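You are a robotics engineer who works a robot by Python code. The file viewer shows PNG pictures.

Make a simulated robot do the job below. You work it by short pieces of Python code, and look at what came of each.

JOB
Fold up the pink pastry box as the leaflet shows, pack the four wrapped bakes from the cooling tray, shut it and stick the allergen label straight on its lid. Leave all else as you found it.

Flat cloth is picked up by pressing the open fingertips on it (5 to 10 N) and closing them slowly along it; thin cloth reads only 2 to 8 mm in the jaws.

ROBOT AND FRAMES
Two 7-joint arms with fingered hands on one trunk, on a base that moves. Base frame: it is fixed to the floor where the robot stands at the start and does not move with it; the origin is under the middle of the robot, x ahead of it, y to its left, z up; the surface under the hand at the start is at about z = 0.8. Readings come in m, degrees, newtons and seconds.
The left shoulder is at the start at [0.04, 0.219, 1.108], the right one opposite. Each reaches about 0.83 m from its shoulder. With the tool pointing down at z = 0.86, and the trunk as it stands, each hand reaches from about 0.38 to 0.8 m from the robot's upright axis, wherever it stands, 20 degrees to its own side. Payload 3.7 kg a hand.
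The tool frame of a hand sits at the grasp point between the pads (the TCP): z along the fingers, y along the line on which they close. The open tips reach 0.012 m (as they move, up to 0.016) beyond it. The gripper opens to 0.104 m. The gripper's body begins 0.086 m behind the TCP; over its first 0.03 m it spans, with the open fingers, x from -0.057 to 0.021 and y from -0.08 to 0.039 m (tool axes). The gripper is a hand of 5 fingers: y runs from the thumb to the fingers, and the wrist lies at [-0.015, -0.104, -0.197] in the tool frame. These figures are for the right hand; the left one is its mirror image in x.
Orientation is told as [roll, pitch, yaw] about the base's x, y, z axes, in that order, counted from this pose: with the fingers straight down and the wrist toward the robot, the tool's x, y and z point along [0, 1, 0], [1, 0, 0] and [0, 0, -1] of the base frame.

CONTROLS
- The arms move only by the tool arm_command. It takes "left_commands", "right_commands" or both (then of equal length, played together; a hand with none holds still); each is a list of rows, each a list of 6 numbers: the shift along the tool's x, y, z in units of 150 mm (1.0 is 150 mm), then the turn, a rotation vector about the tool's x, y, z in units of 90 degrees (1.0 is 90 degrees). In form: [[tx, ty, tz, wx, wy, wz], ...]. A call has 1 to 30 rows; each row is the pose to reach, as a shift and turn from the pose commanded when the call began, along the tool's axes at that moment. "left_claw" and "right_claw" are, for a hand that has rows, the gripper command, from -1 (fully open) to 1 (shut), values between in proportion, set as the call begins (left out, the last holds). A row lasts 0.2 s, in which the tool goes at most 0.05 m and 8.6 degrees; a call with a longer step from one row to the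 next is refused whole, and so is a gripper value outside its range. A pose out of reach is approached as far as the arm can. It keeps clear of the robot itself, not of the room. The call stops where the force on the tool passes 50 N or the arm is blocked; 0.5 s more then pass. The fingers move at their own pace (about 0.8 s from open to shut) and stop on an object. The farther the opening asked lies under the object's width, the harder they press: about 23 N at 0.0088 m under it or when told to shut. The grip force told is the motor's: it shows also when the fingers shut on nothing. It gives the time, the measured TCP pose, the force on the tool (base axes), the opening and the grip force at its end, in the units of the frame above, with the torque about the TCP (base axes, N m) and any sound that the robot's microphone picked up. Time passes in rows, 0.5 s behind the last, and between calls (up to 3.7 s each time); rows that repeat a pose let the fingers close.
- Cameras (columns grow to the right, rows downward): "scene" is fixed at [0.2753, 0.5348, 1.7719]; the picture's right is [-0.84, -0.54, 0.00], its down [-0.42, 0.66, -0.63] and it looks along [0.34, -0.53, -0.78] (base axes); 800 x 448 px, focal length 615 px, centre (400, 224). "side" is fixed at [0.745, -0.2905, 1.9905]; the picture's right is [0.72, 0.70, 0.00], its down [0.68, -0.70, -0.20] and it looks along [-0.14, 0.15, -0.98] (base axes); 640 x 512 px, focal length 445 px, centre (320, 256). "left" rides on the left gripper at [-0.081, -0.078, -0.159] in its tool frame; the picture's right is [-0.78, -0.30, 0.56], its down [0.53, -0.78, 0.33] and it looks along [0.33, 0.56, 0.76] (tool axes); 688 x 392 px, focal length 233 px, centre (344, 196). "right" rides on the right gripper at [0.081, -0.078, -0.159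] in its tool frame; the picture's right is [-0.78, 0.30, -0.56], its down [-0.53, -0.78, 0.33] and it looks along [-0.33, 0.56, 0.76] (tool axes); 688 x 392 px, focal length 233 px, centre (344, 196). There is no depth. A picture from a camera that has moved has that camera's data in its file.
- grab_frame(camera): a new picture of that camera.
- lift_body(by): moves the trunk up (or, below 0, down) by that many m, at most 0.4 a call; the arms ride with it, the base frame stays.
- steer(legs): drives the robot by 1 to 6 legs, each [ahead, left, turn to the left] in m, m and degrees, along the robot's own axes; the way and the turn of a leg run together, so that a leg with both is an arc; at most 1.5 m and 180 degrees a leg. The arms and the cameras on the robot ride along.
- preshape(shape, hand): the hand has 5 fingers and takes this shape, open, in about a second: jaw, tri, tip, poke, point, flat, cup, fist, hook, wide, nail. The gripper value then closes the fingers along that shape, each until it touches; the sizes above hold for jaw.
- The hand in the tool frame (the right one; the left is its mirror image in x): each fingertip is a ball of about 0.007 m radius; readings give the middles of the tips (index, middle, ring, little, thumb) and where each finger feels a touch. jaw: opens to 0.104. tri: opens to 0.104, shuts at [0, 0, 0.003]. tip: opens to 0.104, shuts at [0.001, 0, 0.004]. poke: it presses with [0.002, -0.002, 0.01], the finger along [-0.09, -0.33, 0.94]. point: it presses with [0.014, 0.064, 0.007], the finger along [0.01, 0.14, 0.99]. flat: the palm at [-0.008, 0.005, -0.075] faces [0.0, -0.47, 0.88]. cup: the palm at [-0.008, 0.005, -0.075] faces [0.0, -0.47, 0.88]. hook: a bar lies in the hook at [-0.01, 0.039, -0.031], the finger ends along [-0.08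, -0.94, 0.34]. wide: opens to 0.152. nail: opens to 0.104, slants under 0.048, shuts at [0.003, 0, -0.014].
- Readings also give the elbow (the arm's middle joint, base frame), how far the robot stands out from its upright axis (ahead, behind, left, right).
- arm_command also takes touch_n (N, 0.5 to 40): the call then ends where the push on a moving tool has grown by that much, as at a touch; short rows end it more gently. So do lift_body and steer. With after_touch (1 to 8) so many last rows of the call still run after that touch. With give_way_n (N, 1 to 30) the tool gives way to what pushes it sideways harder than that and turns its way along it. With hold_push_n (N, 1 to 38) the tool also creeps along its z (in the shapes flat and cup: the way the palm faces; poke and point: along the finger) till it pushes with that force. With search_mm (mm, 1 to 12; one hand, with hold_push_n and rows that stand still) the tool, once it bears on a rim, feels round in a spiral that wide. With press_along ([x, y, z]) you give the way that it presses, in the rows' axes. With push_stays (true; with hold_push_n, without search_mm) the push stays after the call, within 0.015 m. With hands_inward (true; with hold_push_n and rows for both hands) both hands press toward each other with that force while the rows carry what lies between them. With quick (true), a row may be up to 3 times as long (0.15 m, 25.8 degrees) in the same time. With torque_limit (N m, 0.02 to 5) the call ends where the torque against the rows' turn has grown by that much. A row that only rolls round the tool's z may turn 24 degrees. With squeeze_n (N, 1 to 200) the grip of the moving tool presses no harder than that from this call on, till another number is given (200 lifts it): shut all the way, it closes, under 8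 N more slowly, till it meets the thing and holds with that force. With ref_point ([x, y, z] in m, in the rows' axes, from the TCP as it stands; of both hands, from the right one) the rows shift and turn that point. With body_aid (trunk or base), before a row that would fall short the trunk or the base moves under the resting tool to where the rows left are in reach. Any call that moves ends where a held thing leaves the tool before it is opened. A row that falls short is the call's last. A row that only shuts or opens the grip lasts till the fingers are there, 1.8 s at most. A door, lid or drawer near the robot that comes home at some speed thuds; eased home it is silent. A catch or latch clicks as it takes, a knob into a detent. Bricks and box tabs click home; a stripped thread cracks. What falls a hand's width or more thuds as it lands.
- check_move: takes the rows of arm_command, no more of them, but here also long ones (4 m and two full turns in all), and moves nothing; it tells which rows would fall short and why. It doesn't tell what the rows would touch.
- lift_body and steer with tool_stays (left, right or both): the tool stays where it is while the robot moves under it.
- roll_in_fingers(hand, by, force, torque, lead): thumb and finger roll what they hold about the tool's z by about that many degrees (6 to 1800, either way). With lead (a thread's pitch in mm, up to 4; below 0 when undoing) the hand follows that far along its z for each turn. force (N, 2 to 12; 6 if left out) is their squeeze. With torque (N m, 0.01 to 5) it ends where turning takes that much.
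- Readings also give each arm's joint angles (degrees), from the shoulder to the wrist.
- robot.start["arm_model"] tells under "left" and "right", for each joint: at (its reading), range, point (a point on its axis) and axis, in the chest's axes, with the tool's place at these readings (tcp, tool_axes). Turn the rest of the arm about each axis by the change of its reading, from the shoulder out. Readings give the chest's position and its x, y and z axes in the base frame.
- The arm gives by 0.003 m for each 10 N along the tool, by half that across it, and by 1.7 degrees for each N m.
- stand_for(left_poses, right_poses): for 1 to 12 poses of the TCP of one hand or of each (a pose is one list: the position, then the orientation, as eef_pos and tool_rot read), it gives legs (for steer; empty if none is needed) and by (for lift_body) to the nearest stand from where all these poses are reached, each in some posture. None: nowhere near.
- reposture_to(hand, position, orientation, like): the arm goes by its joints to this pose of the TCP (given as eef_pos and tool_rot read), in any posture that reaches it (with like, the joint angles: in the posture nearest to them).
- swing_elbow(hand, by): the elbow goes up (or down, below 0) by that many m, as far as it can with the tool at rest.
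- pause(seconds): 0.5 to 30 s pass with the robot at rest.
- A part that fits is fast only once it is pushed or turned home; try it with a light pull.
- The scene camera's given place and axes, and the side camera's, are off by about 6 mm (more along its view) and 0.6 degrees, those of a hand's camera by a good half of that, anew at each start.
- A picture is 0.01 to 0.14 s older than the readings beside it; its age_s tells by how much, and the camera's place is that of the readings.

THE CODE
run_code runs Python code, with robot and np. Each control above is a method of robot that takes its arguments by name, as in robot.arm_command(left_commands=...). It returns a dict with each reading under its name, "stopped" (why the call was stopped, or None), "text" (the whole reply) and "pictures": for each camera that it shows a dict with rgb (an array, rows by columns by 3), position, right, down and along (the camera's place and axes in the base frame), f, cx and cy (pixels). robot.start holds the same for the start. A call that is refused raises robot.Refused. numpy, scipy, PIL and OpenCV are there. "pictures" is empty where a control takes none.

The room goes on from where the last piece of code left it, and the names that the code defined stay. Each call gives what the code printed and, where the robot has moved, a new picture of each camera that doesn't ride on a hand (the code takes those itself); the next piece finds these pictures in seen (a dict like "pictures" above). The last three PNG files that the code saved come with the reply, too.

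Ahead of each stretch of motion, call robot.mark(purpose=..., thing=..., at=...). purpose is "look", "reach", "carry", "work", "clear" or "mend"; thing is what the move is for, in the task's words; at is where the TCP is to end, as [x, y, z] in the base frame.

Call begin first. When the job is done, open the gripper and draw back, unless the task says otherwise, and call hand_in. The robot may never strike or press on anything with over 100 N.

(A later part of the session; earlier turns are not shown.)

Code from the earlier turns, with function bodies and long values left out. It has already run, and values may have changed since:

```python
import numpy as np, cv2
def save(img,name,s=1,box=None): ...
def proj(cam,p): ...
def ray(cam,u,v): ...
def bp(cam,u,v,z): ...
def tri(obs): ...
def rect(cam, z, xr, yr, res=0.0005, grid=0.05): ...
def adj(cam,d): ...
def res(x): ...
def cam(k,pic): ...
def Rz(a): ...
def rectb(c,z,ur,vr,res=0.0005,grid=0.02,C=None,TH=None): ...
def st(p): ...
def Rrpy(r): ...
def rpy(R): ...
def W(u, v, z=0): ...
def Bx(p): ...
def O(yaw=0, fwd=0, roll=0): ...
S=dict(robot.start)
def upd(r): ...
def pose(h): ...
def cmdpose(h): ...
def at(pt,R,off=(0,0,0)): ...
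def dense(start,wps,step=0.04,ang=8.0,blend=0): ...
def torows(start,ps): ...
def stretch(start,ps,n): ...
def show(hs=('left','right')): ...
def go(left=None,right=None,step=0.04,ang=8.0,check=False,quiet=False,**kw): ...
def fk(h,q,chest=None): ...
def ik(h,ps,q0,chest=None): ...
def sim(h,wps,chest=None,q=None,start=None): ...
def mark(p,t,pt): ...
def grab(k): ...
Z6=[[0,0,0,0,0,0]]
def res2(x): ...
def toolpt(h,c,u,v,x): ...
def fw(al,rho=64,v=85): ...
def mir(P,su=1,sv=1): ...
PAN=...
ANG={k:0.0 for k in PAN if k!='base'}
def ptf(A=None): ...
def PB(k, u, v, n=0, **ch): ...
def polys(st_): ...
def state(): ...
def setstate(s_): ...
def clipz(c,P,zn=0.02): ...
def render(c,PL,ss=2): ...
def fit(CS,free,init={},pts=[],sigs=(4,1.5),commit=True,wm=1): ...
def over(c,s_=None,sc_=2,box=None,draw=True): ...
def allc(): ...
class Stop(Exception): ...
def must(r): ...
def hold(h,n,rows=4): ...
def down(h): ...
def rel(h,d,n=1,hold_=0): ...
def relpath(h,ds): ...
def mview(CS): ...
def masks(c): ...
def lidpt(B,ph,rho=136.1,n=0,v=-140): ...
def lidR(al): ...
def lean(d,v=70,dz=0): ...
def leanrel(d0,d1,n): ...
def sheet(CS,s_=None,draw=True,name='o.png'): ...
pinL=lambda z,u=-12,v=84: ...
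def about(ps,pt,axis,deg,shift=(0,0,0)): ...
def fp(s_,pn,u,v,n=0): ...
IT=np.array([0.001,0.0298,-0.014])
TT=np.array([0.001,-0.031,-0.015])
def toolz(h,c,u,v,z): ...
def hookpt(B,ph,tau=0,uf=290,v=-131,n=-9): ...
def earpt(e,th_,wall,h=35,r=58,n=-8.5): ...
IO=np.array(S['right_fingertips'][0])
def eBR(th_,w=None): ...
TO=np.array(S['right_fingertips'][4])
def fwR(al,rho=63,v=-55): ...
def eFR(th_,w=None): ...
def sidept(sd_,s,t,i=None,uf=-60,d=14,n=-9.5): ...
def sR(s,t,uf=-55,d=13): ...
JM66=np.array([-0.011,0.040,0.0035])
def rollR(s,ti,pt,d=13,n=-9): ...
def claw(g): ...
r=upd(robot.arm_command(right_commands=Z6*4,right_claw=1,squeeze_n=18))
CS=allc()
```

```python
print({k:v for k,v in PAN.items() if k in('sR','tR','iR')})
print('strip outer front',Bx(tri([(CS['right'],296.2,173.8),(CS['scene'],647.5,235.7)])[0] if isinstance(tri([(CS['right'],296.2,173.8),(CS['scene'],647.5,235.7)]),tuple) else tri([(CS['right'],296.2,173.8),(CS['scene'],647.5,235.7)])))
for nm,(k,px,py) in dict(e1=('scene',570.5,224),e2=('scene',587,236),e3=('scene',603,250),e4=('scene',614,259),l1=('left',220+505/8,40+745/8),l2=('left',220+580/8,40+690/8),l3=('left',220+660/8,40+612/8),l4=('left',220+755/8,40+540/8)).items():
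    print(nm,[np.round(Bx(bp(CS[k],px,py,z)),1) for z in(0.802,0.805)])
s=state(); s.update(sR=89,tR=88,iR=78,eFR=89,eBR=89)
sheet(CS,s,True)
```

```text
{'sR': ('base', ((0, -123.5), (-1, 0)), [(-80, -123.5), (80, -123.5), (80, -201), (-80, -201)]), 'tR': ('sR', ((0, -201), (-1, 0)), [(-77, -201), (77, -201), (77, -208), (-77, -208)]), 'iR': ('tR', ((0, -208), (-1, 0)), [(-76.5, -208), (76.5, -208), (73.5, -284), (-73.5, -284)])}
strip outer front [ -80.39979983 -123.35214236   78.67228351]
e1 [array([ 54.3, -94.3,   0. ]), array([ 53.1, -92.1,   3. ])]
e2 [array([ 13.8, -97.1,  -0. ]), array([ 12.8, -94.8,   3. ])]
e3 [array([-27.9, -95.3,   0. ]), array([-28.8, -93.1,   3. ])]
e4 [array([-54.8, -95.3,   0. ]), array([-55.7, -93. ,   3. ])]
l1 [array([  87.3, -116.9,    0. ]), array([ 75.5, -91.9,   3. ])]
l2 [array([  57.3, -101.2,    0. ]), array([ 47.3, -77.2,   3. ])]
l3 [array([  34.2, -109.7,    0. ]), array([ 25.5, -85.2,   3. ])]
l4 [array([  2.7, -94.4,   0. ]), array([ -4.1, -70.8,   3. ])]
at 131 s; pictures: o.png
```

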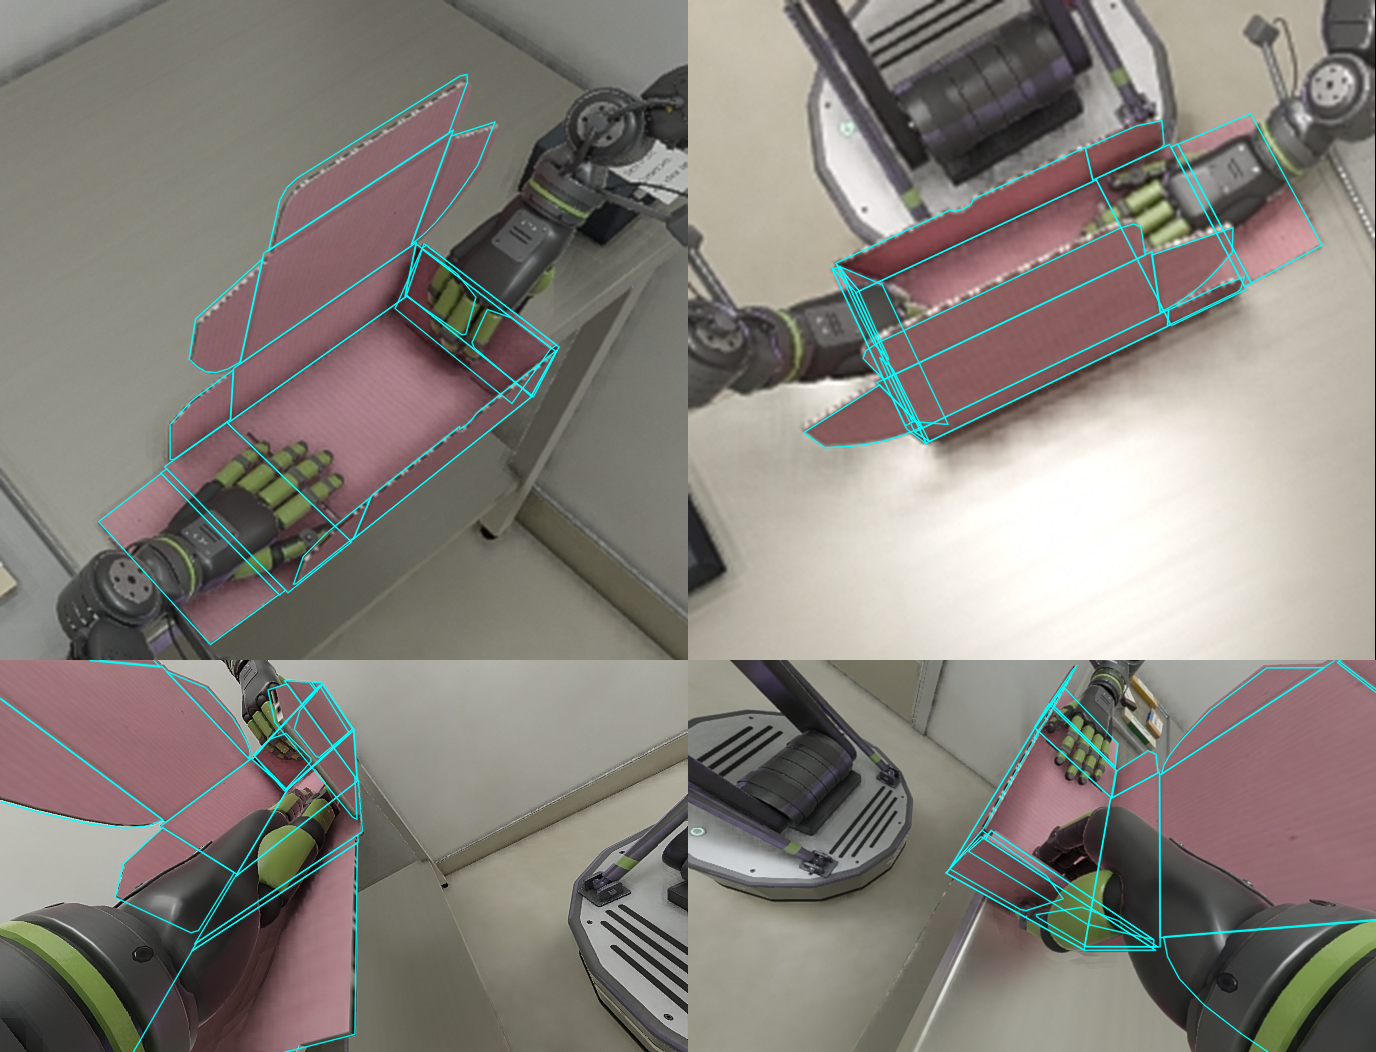

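```python
r=upd(robot.arm_command(right_commands=Z6*4,right_claw=1,squeeze_n=200))
print([l for l in r['text'].split('\n') if not l.startswith('left') ][:22]); show(['right'])
CS=allc(); 
a_=over(CS['scene'],None,7,(560,170,660,290),False); b_=over(CS['right'],None,5,(240,140,408,308),False)
save(np.hstack([a_,b_]),'a.png')
```

```text
['clock: 132.6', 'right_eef_pos: [0.3352, -0.2774, 0.8337]', 'right_tool_rot: [0.1, 0.1, 71.0]', 'right_contact_force: [-0.6, -2.0, -0.2]', 'right_mean force: [-0.37, 0.38, -0.16]', 'right_wrist_torque: [0.09, -0.01, 0.06]', 'right_finger_gap: 0.0235', 'right_finger_force: 23.2', 'right_shape: jaw', 'right_fingertips: [[0.0064, 0.0219, 0.0039], [-0.0108, 0.0232, 0.0048], [-0.0268, 0.0231, -0.001], [-0.0436, 0.0202, -0.0116], [0.0011, -0.01, 0.0014]]', 'right_touch: [[0.0062, 0.018, 0.0044], [-0.0114, 0.0175, 0.0055], [-0.0271, 0.0168, 0.0014], -, [0.0009, -0.0044, 0.0004]]', 'right_joint angles: [-54.7, 125.7, 24.5, 102.9, -25.9, 39.0, 92.1]', 'right_elbow: [0.0883, -0.4384, 1.2068]', "right joints allow a turn about the tool's z of: [160.0, -70.0]", 'trunk travel left (down, up): [-0.345, 0.126]', 'robot x, y, heading: [-0.0087, 0.0713, -13.2]', 'stands out: [0.506, 0.376, 0.47, 0.55]', 'chest position: [-0.0082, 0.0686, 1.1098]', 'chest axes: [[0.9737, -0.2278, 0.0008], [0.2278, 0.9737, 0.0007], [-0.0009, -0.0005, 1.0]]']
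right box [ -15.6 -118.7   31.7] rot [0.1, 0.1, 71.0] F(box) [ 0.1 -2.1 -0.2] gap 0.0235 grip 23.2 jaw elbow t,z -0.381 1.2068 q [-54.7, 125.7, 24.5, 102.9, -25.9, 39.0, 92.1]
   index [-22.  -96.9  27.8] middle [ -4.8 -95.5  26.8] thumb [ -16.7 -128.8   30.3]
   t 132.6 stopped None ['left_touch: [[-0.0112, 0.0939, -0.02], [0.011, 0.1043, -0.0164], [0.033, 0.0948, -0.0199], -, -]', 'right_touch: [[0.0062, 0.018, 0.0044], [-0.0114, 0.0175, 0.0055], [-0.0271, 0.0168, 0.0014], -, [0.0009, -0.0044, 0.0004]]']
at 133 s; pictures: scene, side, a.png
```

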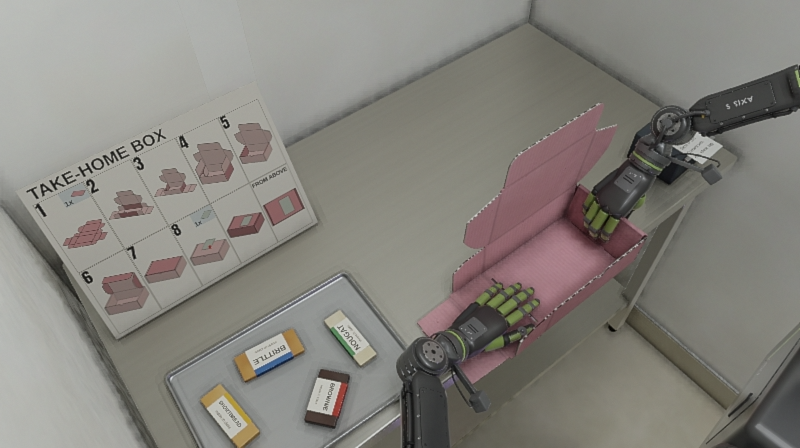

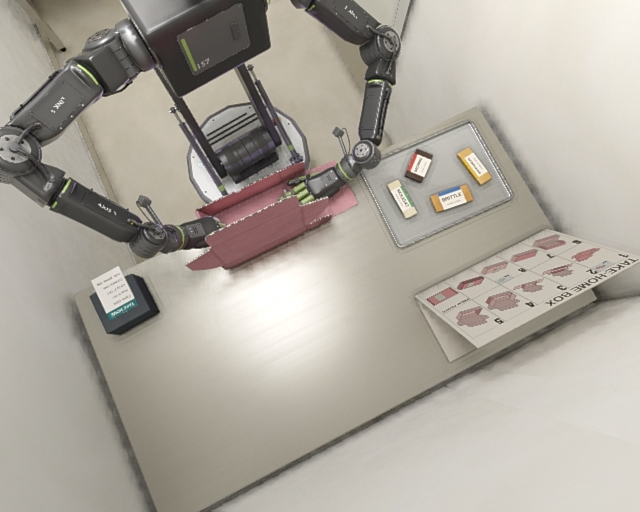

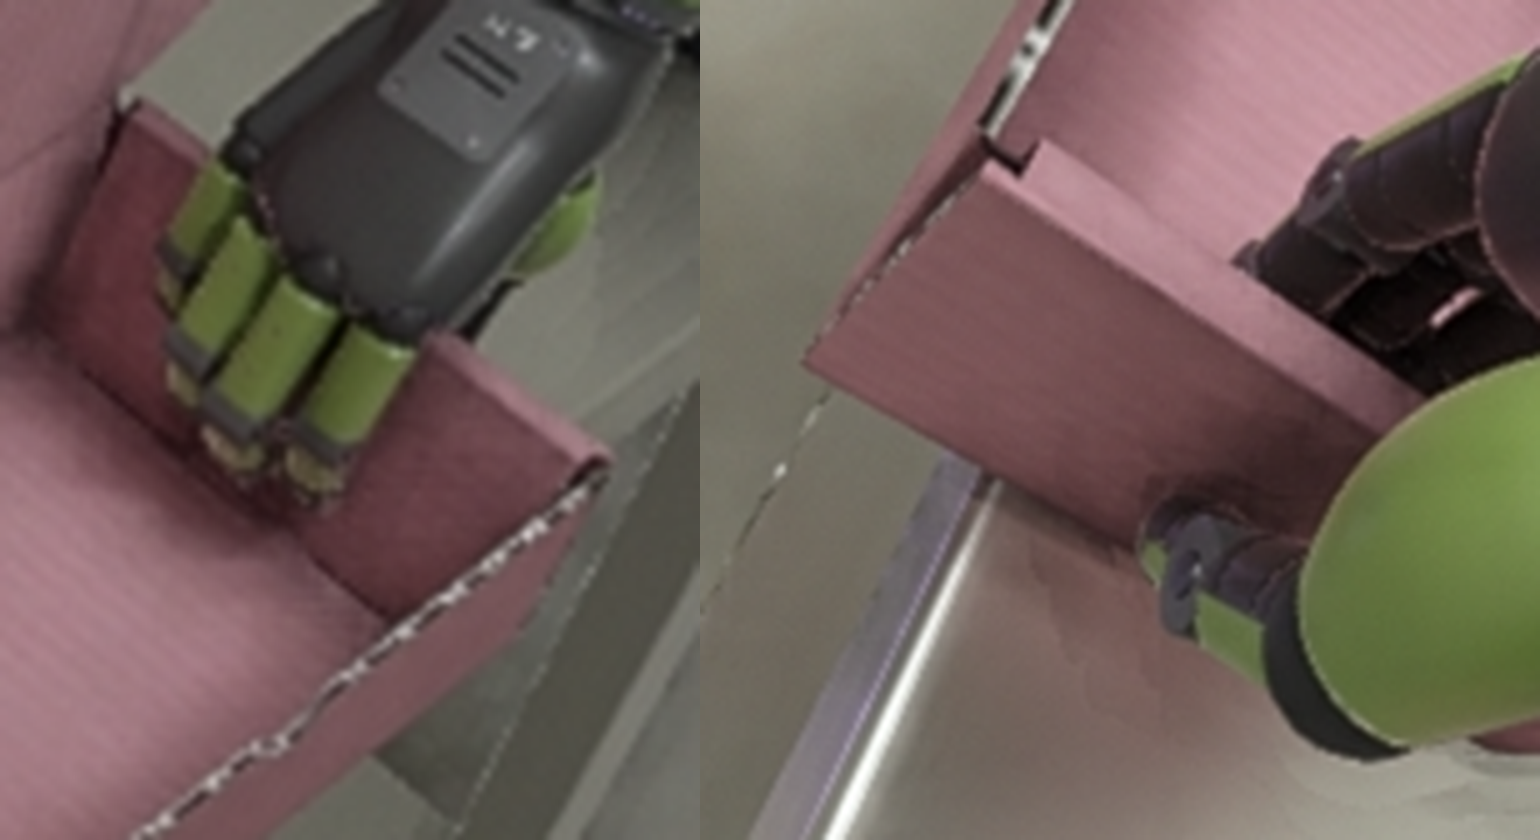

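```python
mark('work','pink pastry box: right side wall',W(-10,-120,14.5))
r=upd(robot.arm_command(right_commands=Z6*1,right_claw=claw(46))); print(r['stopped']); show(['right'])
r=go(right=[(W(-10,-119.5,14.5),O(90,0))],step=0.009,touch_n=12)
if not r['stopped']:
    r=upd(robot.arm_command(right_commands=Z6*4,right_claw=1,squeeze_n=200)); show(['right'])
    print([l for l in r['text'].split('\n') if not l.startswith(('left','right','chest','trunk','robot','stands'))])
CS=allc(); 
a_=over(CS['scene'],None,7,(560,170,660,290),False); b_=over(CS['right'],None,4,(220,120,430,330),False)
save(np.hstack([a_,b_]),'a.png')
```

```text
None
right box [ -15.9 -118.7   31.5] rot [0.1, 0.2, 70.9] F(box) [-0.3  0.2  0.9] gap 0.0464 grip 0.0 jaw elbow t,z -0.381 1.2068 q [-54.6, 125.7, 24.3, 103.1, -26.0, 38.9, 92.3]
   index [-21.9 -88.8  27.1] middle [ -5.  -88.6  27.1] thumb [ -15.5 -149.2   28.6]
   t 134.8 stopped None ['left_touch: [[-0.0119, 0.0938, -0.0201], [0.0112, 0.1038, -0.0164], [0.0334, 0.0946, -0.0202], -, -]']
right box [ -11.4 -122.5   13.9] rot [-0.2, -0.1, 70.8] F(box) [0.1 0.4 0.4] gap 0.0464 grip 0.0 jaw elbow t,z -0.384 1.1928 q [-58.7, 125.7, 26.0, 100.9, -25.1, 38.0, 89.5]
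   index [-17.3 -92.6   9.6] middle [ -0.4 -92.4   9.7] thumb [ -11.  -153.    10.8]
   t 136.1 stopped None ['left_touch: [[-0.0124, 0.0938, -0.0198], [0.0101, 0.104, -0.0156], [0.0323, 0.0963, -0.0181], -, -]', 'right_touch: [[0.0064, 0.0236, 0.0062], -, -, -, -]']
right box [  -9.5 -124.2   13.4] rot [-0.2, 0.0, 70.8] F(box) [ 0.5 -6.1  1. ] gap 0.0199 grip 22.7 jaw elbow t,z -0.379 1.195 q [-58.7, 125.5, 25.8, 100.8, -25.3, 38.2, 89.4]
   index [ -15.3 -106.7   10.1] middle [   1.6 -106.9   10.1] thumb [  -9.8 -128.4   14.7]
   t 138.8 stopped None ['left_touch: [[-0.0121, 0.0943, -0.0213], [0.0095, 0.1047, -0.0163], [0.032, 0.0978, -0.0199], -, -]', 'right_touch: [[0.0065, 0.0122, 0.0025], [-0.0116, 0.0127, 0.0023], -, -, [0.0004, 0.0009, -0.0011]]']
['clock: 138.8']
at 139 s; pictures: scene, side, a.png
```

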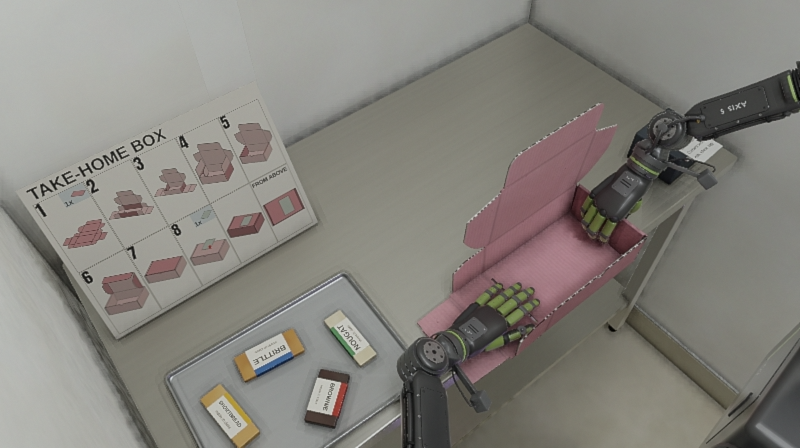

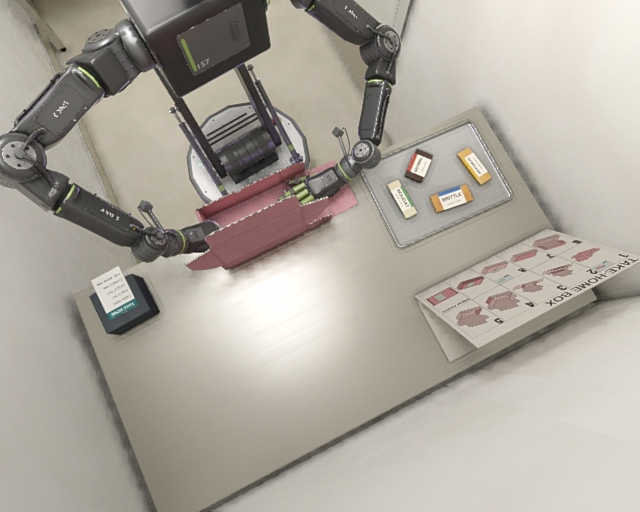

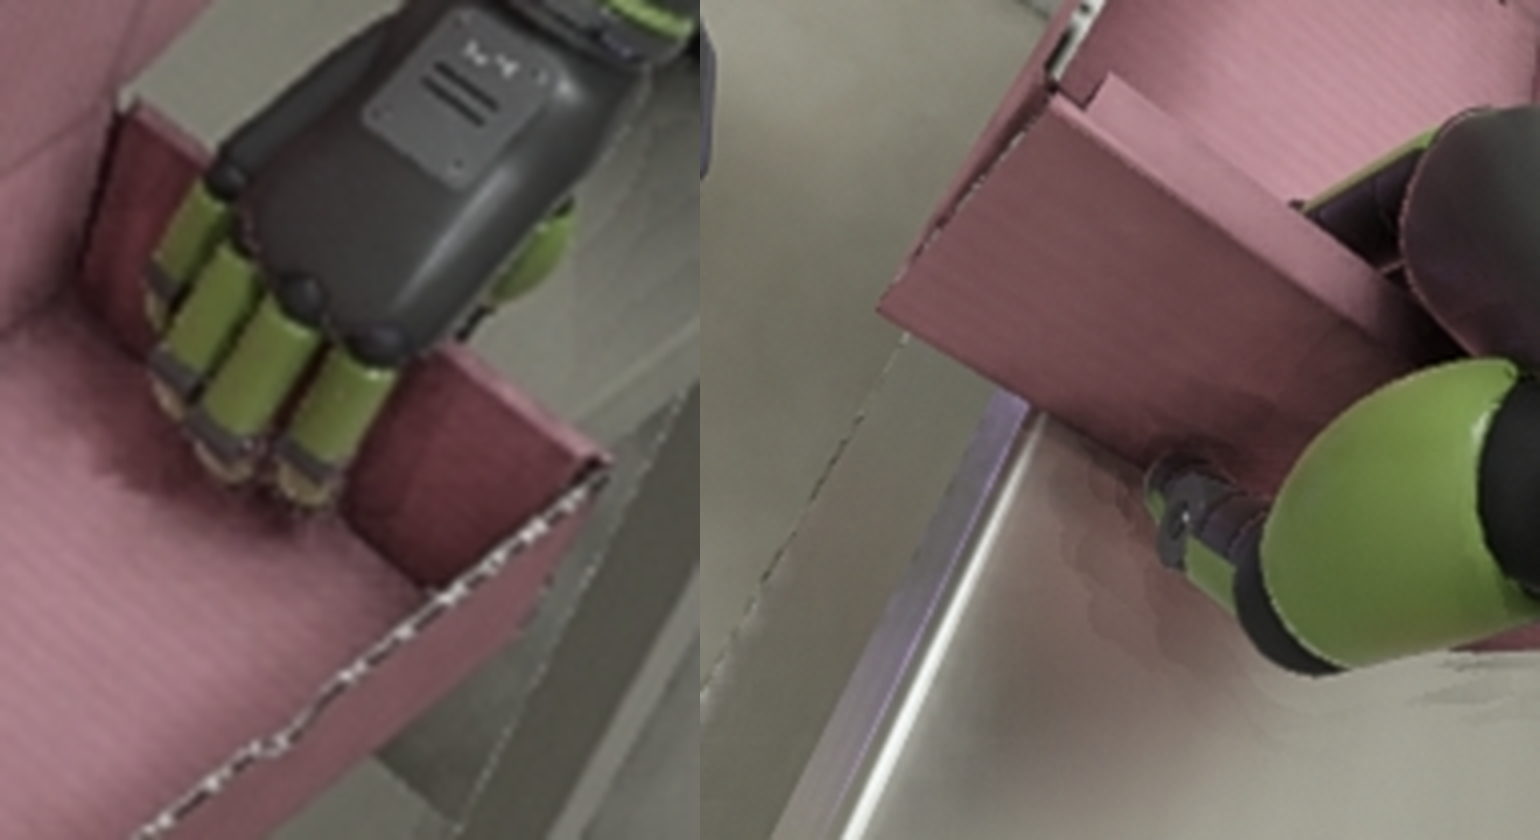

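```python
print(S['text']); print([k for k in S.keys()])
for nm,(px,py) in dict(e1=(560+80/7,170+285/7),e2=(560+140/7,170+358/7),e3=(560+345/7,170+520/7),e4=(560+425/7,170+590/7)).items():
    print(nm,[np.round(Bx(bp(CS['scene'],px,py,z)),1) for z in(0.802,)])
save(CS['scene']['rgb'],'a.png',10,(560,170,660,290))
save(CS['left']['rgb'],'b.png',8,(220,40,350,170))
```

```text
clock: 138.8
left_eef_pos: [0.4223, -0.0003, 0.7449]
left_tool_rot: [0.1, -25.0, -105.3]
left_contact_force: [0.8, 1.0, 23.8]
left_mean force: [0.3, -0.3, 26.2]
left_still pressing with: 26
left_wrist_torque: [-2.07, 0.36, 0.13]
left_finger_gap: 0.0962
left_finger_force: 0.1
left_shape: flat
left_fingertips: [[-0.0128, 0.0965, -0.0261], [0.0105, 0.1071, -0.0201], [0.0323, 0.0995, -0.0251], [0.0546, 0.0748, -0.037], [-0.0416, 0.0566, -0.0471]]
left_touch: [[-0.0121, 0.0943, -0.0213], [0.0095, 0.1047, -0.0163], [0.032, 0.0978, -0.0199], -, -]
left_joint angles: [45.6, 36.7, -66.3, 85.1, 116.5, -50.0, -76.6]
left_elbow: [0.3112, 0.4004, 0.9306]
right_eef_pos: [0.3392, -0.2845, 0.8154]
right_tool_rot: [-0.2, 0.0, 70.8]
right_contact_force: [-1.5, -5.9, 1.0]
right_mean force: [0.1, -0.33, 0.14]
right_wrist_torque: [0.01, -0.05, -0.02]
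right_finger_gap: 0.0199
right_finger_force: 22.7
right_shape: jaw
right_fingertips: [[0.0059, 0.0174, 0.0033], [-0.011, 0.0173, 0.0033], [-0.0267, 0.0195, -0.0013], [-0.0416, 0.0193, -0.012], [0.0003, -0.0042, -0.0013]]
right_touch: [[0.0065, 0.0122, 0.0025], [-0.0116, 0.0127, 0.0023], -, -, [0.0004, 0.0009, -0.0011]]
right_joint angles: [-58.7, 125.5, 25.8, 100.8, -25.3, 38.2, 89.4]
right_elbow: [0.0933, -0.4378, 1.195]
right joints allow a turn about the tool's z of: [150.0, -60.0]
trunk travel left (down, up): [-0.345, 0.126]
robot x, y, heading: [-0.0087, 0.0712, -13.2]
stands out: [0.506, 0.376, 0.47, 0.551]
chest position: [-0.0071, 0.0681, 1.1107]
chest axes: [[0.9737, -0.228, 0.0006], [0.228, 0.9737, 0.0012], [-0.0009, -0.0011, 1.0]]
['stopped', 'text', 'clock', 'left_eef_pos', 'left_tool_rot', 'left_contact_force', 'left_wrist_torque', 'left_finger_gap', 'left_finger_force', 'left_shape', 'left_fingertips', 'left_joint angles', 'left_elbow', 'right_eef_pos', 'right_tool_rot', 'right_contact_force', 'right_wrist_torque', 'right_finger_gap', 'right_finger_force', 'right_shape', 'right_fingertips', 'right_joint angles', 'right_elbow', 'trunk travel left (down, up)', 'robot x, y, heading', 'stands out', 'chest position', 'chest axes', 'pictures', 'arm_model', "left joints allow a turn about the tool's z of", "right joints allow a turn about the tool's z of", 'right_touch', 'stopped in row 3 (right hand)', 'left_mean force', 'right_mean force', 'right_still pressing with', 'left_touch', 'left_still pressing with', 'stopped in row 3 (left hand)']
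e1 [array([  76.3, -121.4,    0. ])]
e2 [array([  47.4, -114.5,    0. ])]
e3 [array([ -26.5, -115.3,    0. ])]
e4 [array([ -55.6, -113.8,    0. ])]
at 139 s; pictures: a.png, b.png
```

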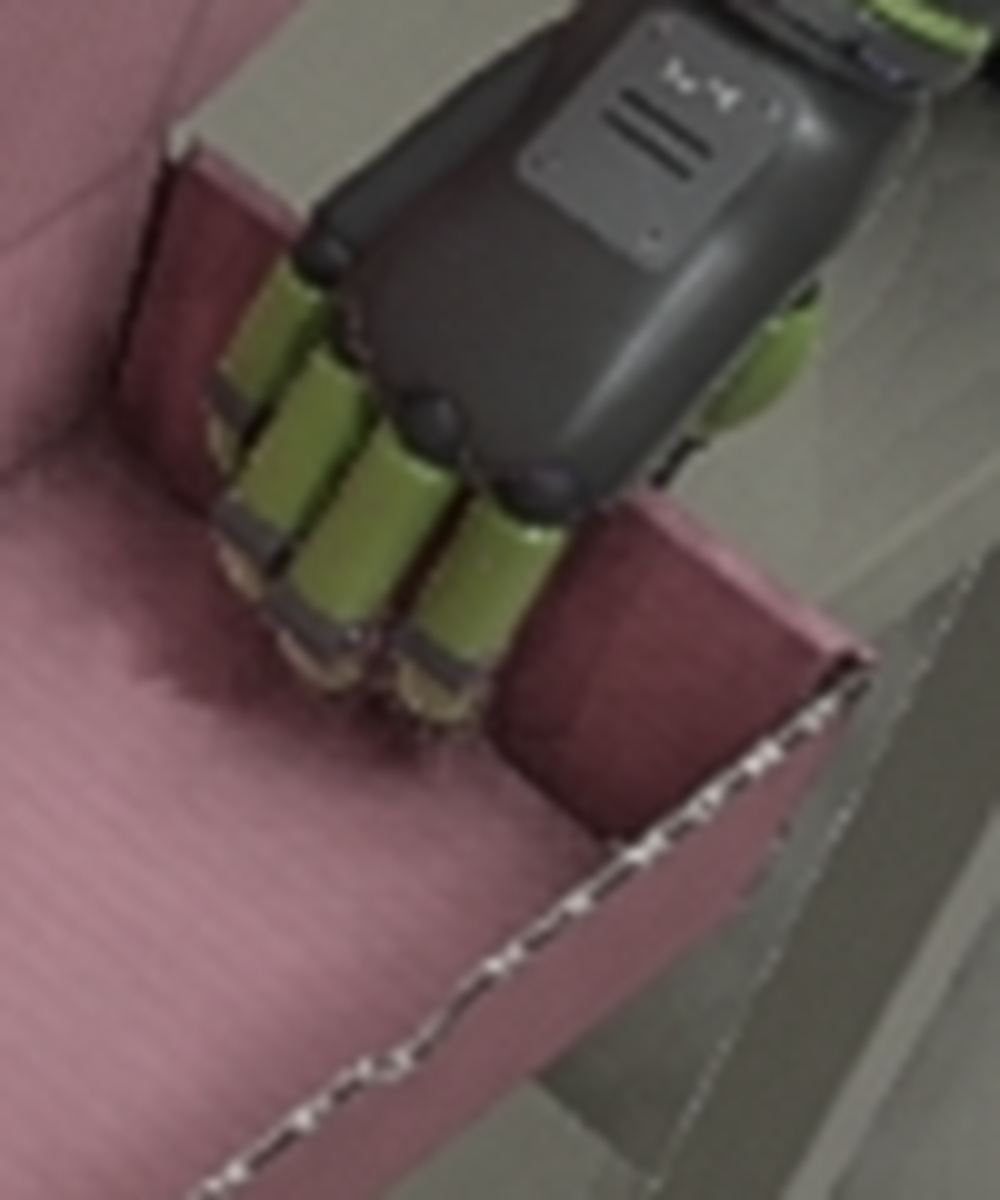

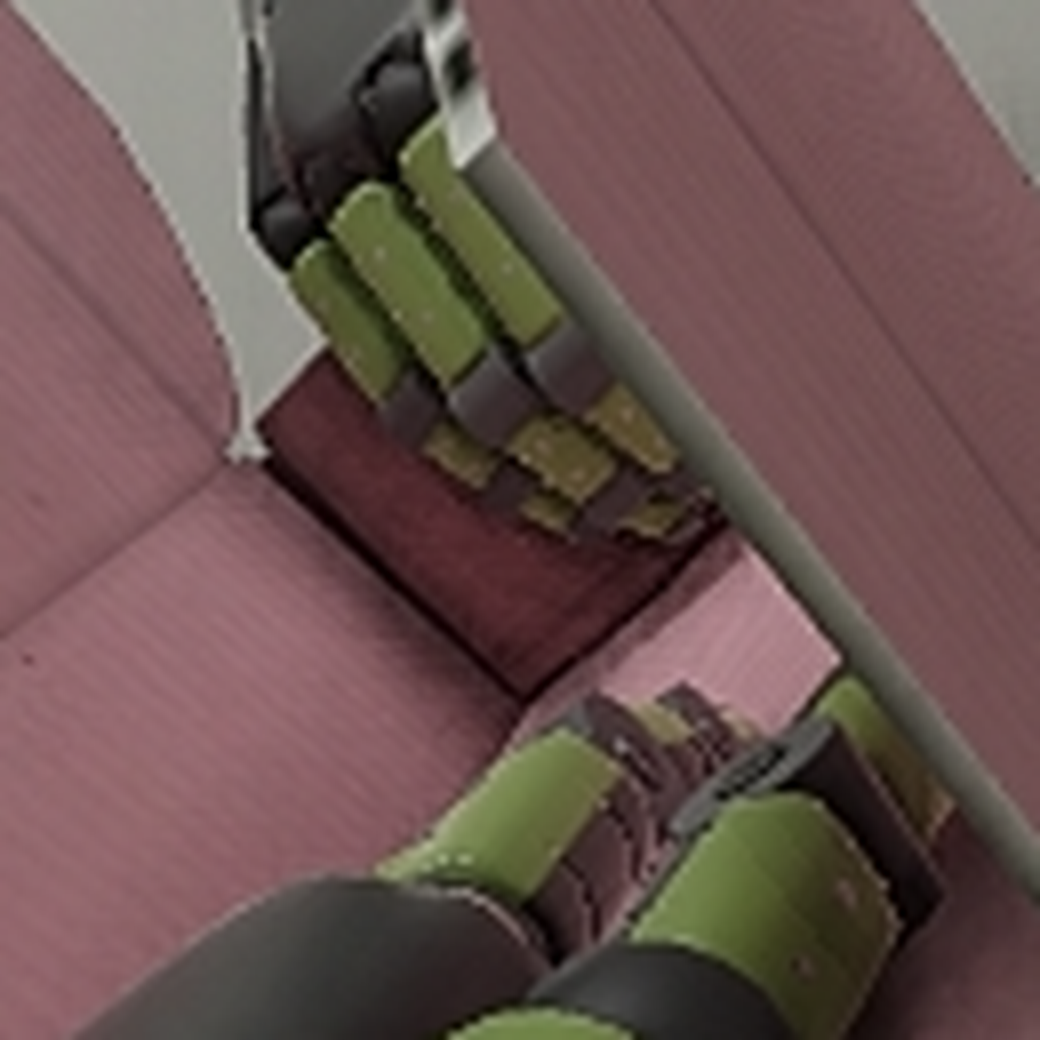

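```python
r=upd(robot.pause(seconds=0.5)); print(r['text']); show(['right'])
CS=allc(); 
a_=over(CS['scene'],None,7,(560,170,660,290),False); b_=over(CS['right'],None,4,(220,120,430,330),False)
save(np.hstack([a_,b_]),'a.png')
```

```text
clock: 139.3
left_eef_pos: [0.4229, -0.0007, 0.7454]
left_tool_rot: [0.6, -25.2, -105.7]
left_contact_force: [0.1, 1.4, 25.9]
left_mean force: [0.37, 1.42, 25.41]
left_still pressing with: 26
left_wrist_torque: [-2.19, 0.26, 0.08]
left_finger_gap: 0.0962
left_finger_force: 0.1
left_shape: flat
left_fingertips: [[-0.0119, 0.0963, -0.0256], [0.0097, 0.1062, -0.0198], [0.0319, 0.0977, -0.0242], [0.0546, 0.0748, -0.037], [-0.0416, 0.0566, -0.0471]]
left_touch: [[-0.0118, 0.0941, -0.0207], [0.0096, 0.1039, -0.0161], [0.032, 0.0963, -0.02], -, -]
left_joint angles: [45.5, 36.6, -66.1, 85.0, 116.6, -49.9, -77.1]
left_elbow: [0.3122, 0.3953, 0.9328]
right_eef_pos: [0.3392, -0.2849, 0.8156]
right_tool_rot: [-0.3, 0.0, 70.8]
right_contact_force: [-2.8, -6.9, 0.3]
right_mean force: [-2.13, -6.93, 0.35]
right_wrist_torque: [0.0, 0.01, 0.02]
right_finger_gap: 0.0167
right_finger_force: 22.9
right_shape: jaw
right_fingertips: [[0.0075, 0.0154, 0.0031], [-0.0111, 0.0156, 0.0037], [-0.0274, 0.0164, -0.0013], [-0.0422, 0.0156, -0.0129], [0.001, -0.004, -0.0004]]
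right_touch: [[0.0064, 0.0116, 0.003], [-0.0105, 0.0114, 0.0036], [-0.027, 0.011, -0.0012], [-0.0425, 0.0113, -0.0126], [0.0009, 0.001, -0.0005]]
right_joint angles: [-58.7, 125.5, 25.8, 100.7, -25.3, 38.2, 89.4]
right_elbow: [0.0933, -0.4378, 1.195]
trunk travel left (down, up): [-0.345, 0.126]
robot x, y, heading: [-0.0087, 0.0713, -13.2]
stands out: [0.505, 0.376, 0.47, 0.551]
chest position: [-0.0075, 0.0682, 1.1107]
chest axes: [[0.9737, -0.2278, 0.001], [0.2278, 0.9737, 0.0013], [-0.0013, -0.0011, 1.0]]
right box [  -9.4 -124.5   13.6] rot [-0.3, 0.0, 70.8] F(box) [-0.4 -7.4  0.3] gap 0.0167 grip 22.9 jaw elbow t,z -0.379 1.195 q [-58.7, 125.5, 25.8, 100.7, -25.3, 38.2, 89.4]
   index [ -16.8 -109.1   10.5] middle [   1.8 -109.    10. ] thumb [ -10.4 -128.5   14. ]
   t 139.3 stopped None ['left_touch: [[-0.0118, 0.0941, -0.0207], [0.0096, 0.1039, -0.0161], [0.032, 0.0963, -0.02], -, -]', 'right_touch: [[0.0064, 0.0116, 0.003], [-0.0105, 0.0114, 0.0036], [-0.027, 0.011, -0.0012], [-0.0425, 0.0113, -0.0126], [0.0009, 0.001, -0.0005]]']
at 139 s; pictures: scene, side, a.png
```

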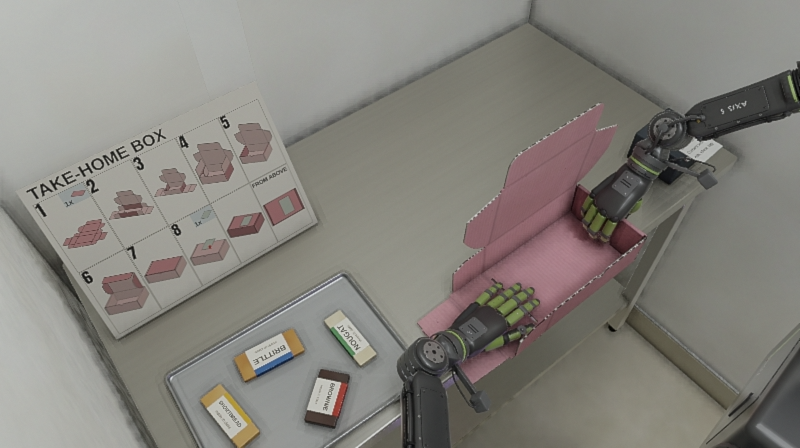

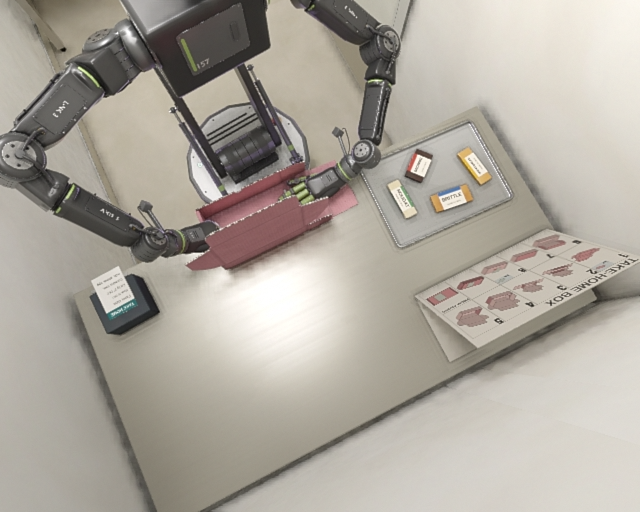

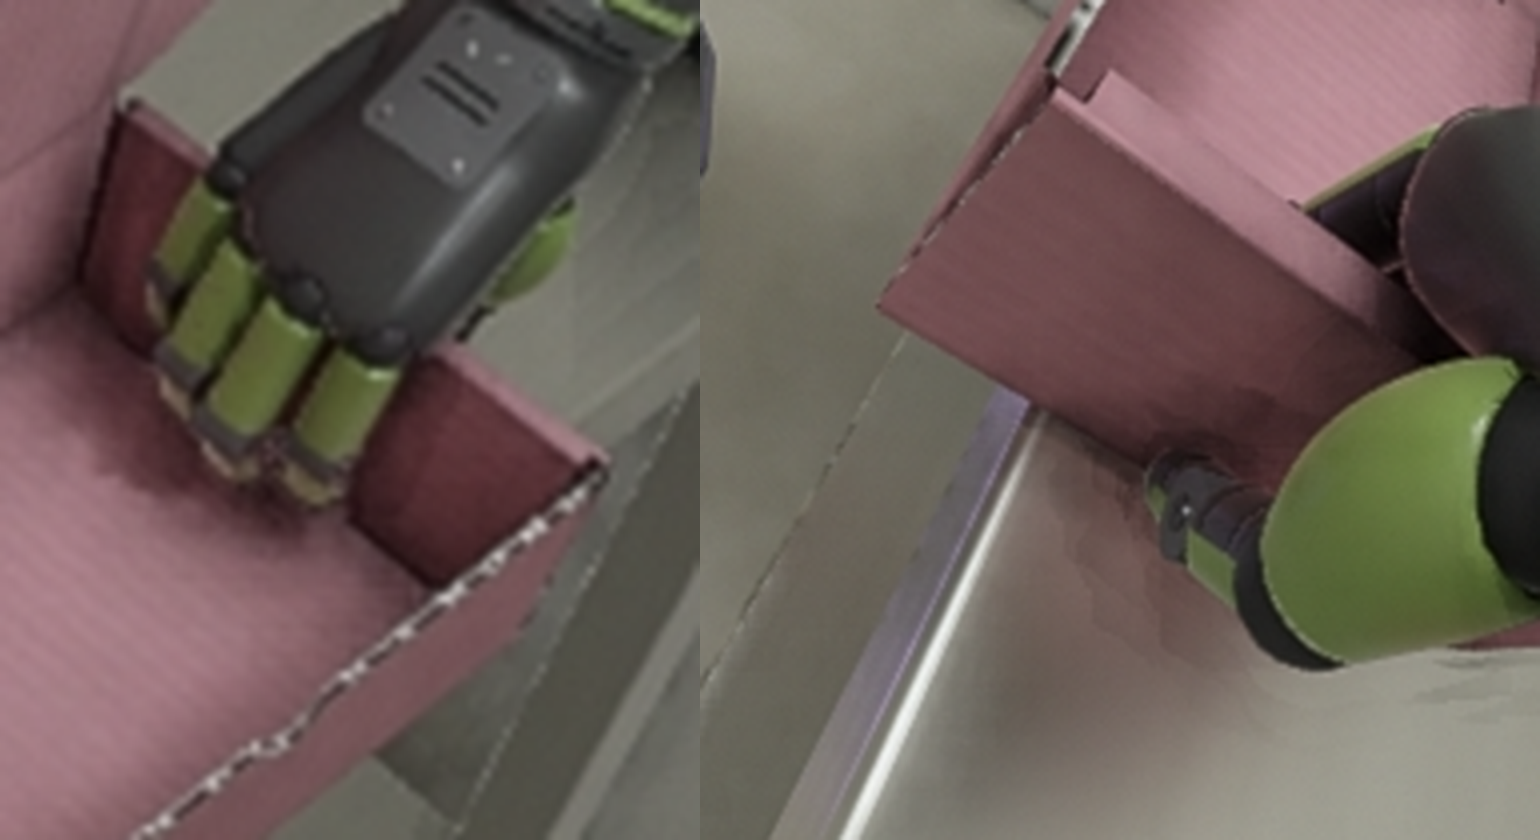

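```python
r=upd(robot.arm_command(right_commands=rel('right',(0,-4,0),1,2)))
def snd(r): return [l for l in r['text'].split('\n') if not l.startswith(('left','right','chest','trunk','robot','stands','clock'))]
print(snd(r),r['right_mean force'],r['right_touch']); show(['right'])
CS=allc(); 
a_=over(CS['scene'],None,7,(560,170,660,290),False); b_=over(CS['right'],None,4,(220,120,430,330),False)
save(np.hstack([a_,b_]),'a.png'); save(CS['left']['rgb'],'b.png',8,(220,40,350,170))
```

```text
[] [-0.4, -1.11, 0.06] [[0.0052, 0.0106, 0.0027], [-0.0109, 0.0112, 0.0033], [-0.0276, 0.0109, -0.0006], [-0.0422, 0.0105, -0.0136], [0.0007, 0.0028, 0.0003]]
right box [ -11.1 -124.8   14.3] rot [-0.1, -0.1, 71.1] F(box) [-0.1 -0.3  0.1] gap 0.0144 grip 22.6 jaw elbow t,z -0.384 1.193 q [-58.6, 125.2, 25.8, 100.5, -25.2, 38.7, 89.0]
   index [ -16.8 -109.1   11.6] middle [   0.  -109.2   10.6] thumb [ -12.2 -127.9   13.9]
   t 140.4 stopped None ['left_touch: [[-0.0127, 0.0951, -0.0208], [0.0117, 0.1048, -0.0158], [0.033, 0.0948, -0.022], -, [-0.0396, 0.053, -0.0406]]', 'right_touch: [[0.0052, 0.0106, 0.0027], [-0.0109, 0.0112, 0.0033], [-0.0276, 0.0109, -0.0006], [-0.0422, 0.0105, -0.0136], [0.0007, 0.0028, 0.0003]]']
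at 140 s; pictures: scene, side, a.png, b.png
```

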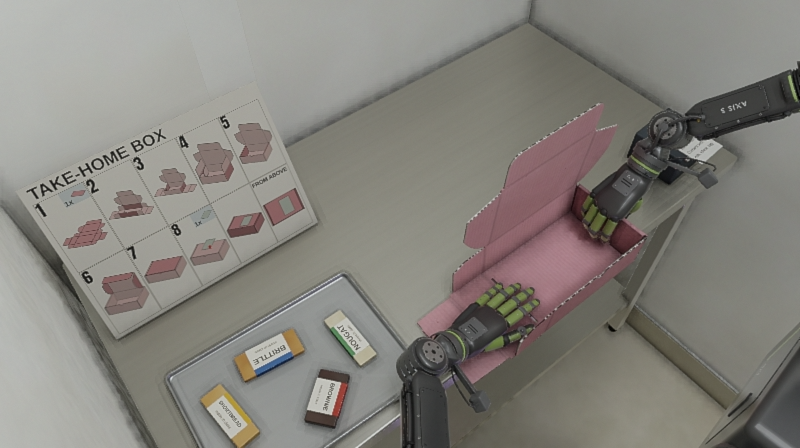

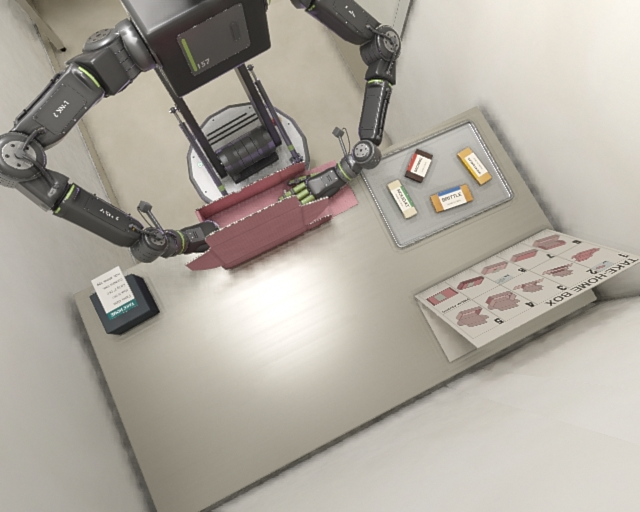

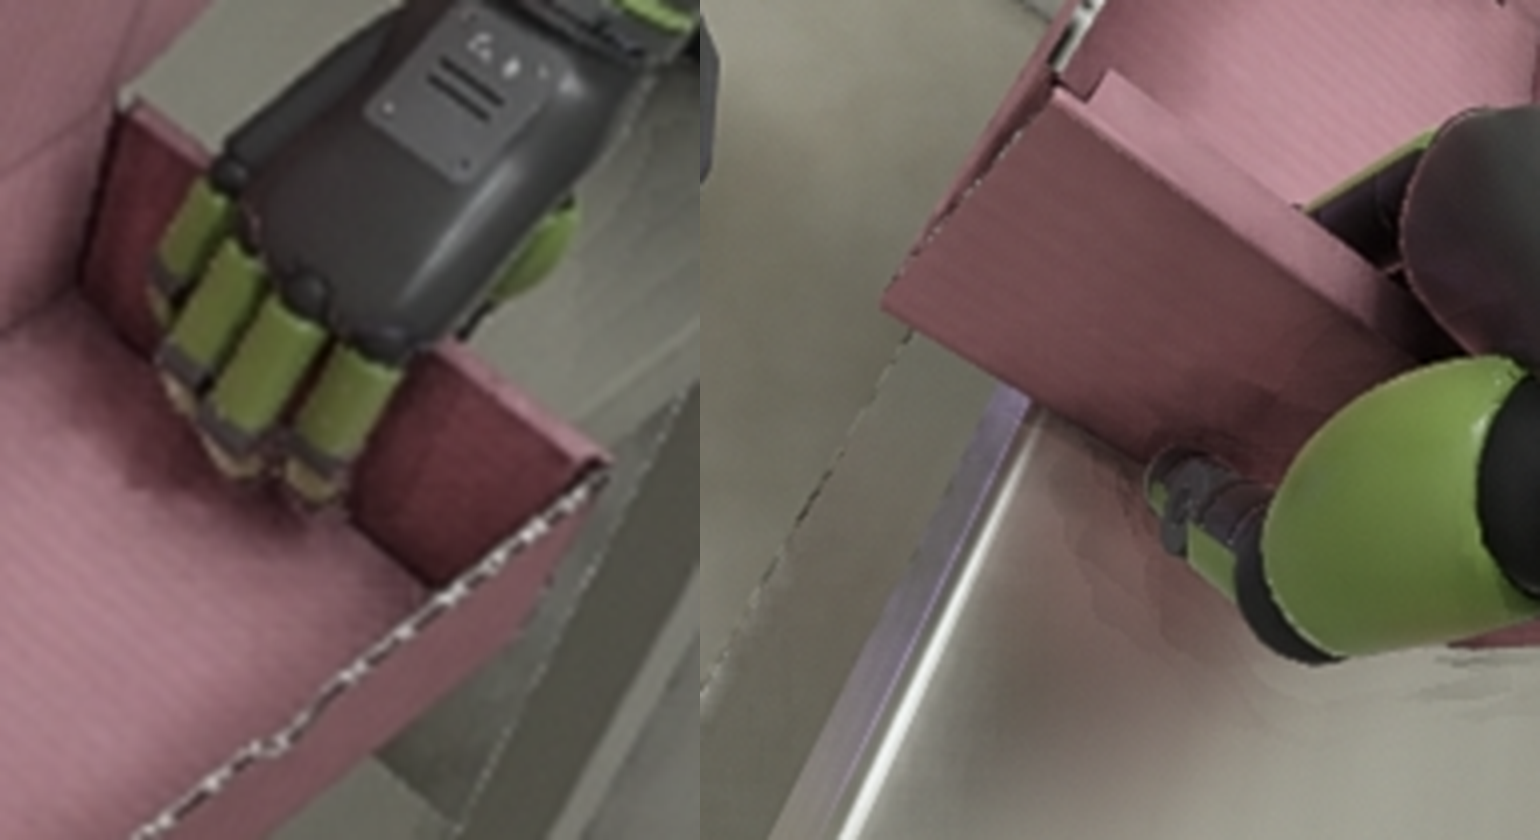

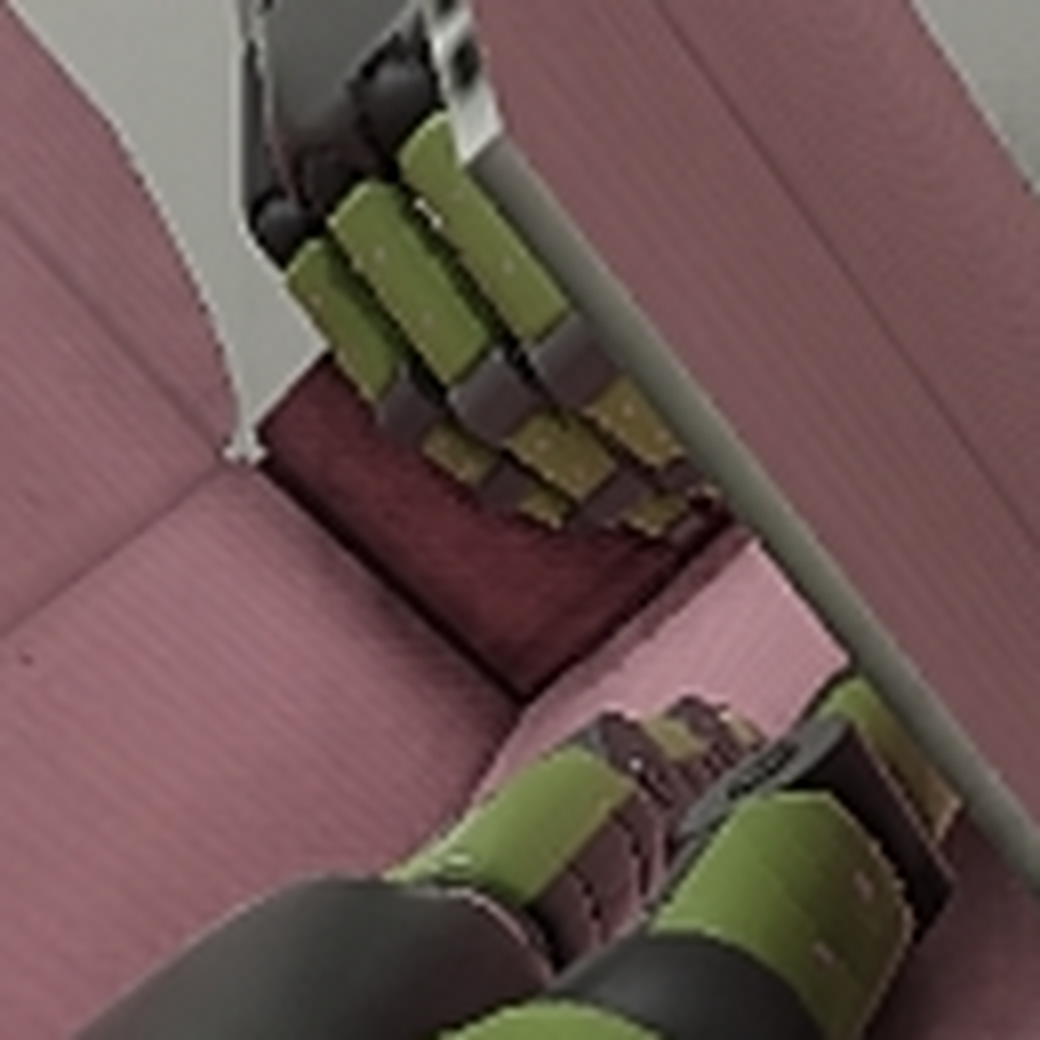

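```python
ANG.update(sR=90,tR=90,iR=90,eFR=90,eBR=90)
s=fit(CS,['x','y','th','F','B','lid'])
print(IO,TO,TT,IT,JM66)
sheet(CS,s,True)
```

```text
{'x': 389.1, 'y': -168.9, 'th': -19.1, 'F': 88.3, 'B': 85.9, 'lid': 8.0}
[ 0.0003  0.0384 -0.0025] [ 0.0004 -0.0392 -0.0039] [ 0.001 -0.031 -0.015] [ 0.001   0.0298 -0.014 ] [-0.011   0.04    0.0035]
at 140 s; pictures: o.png
```

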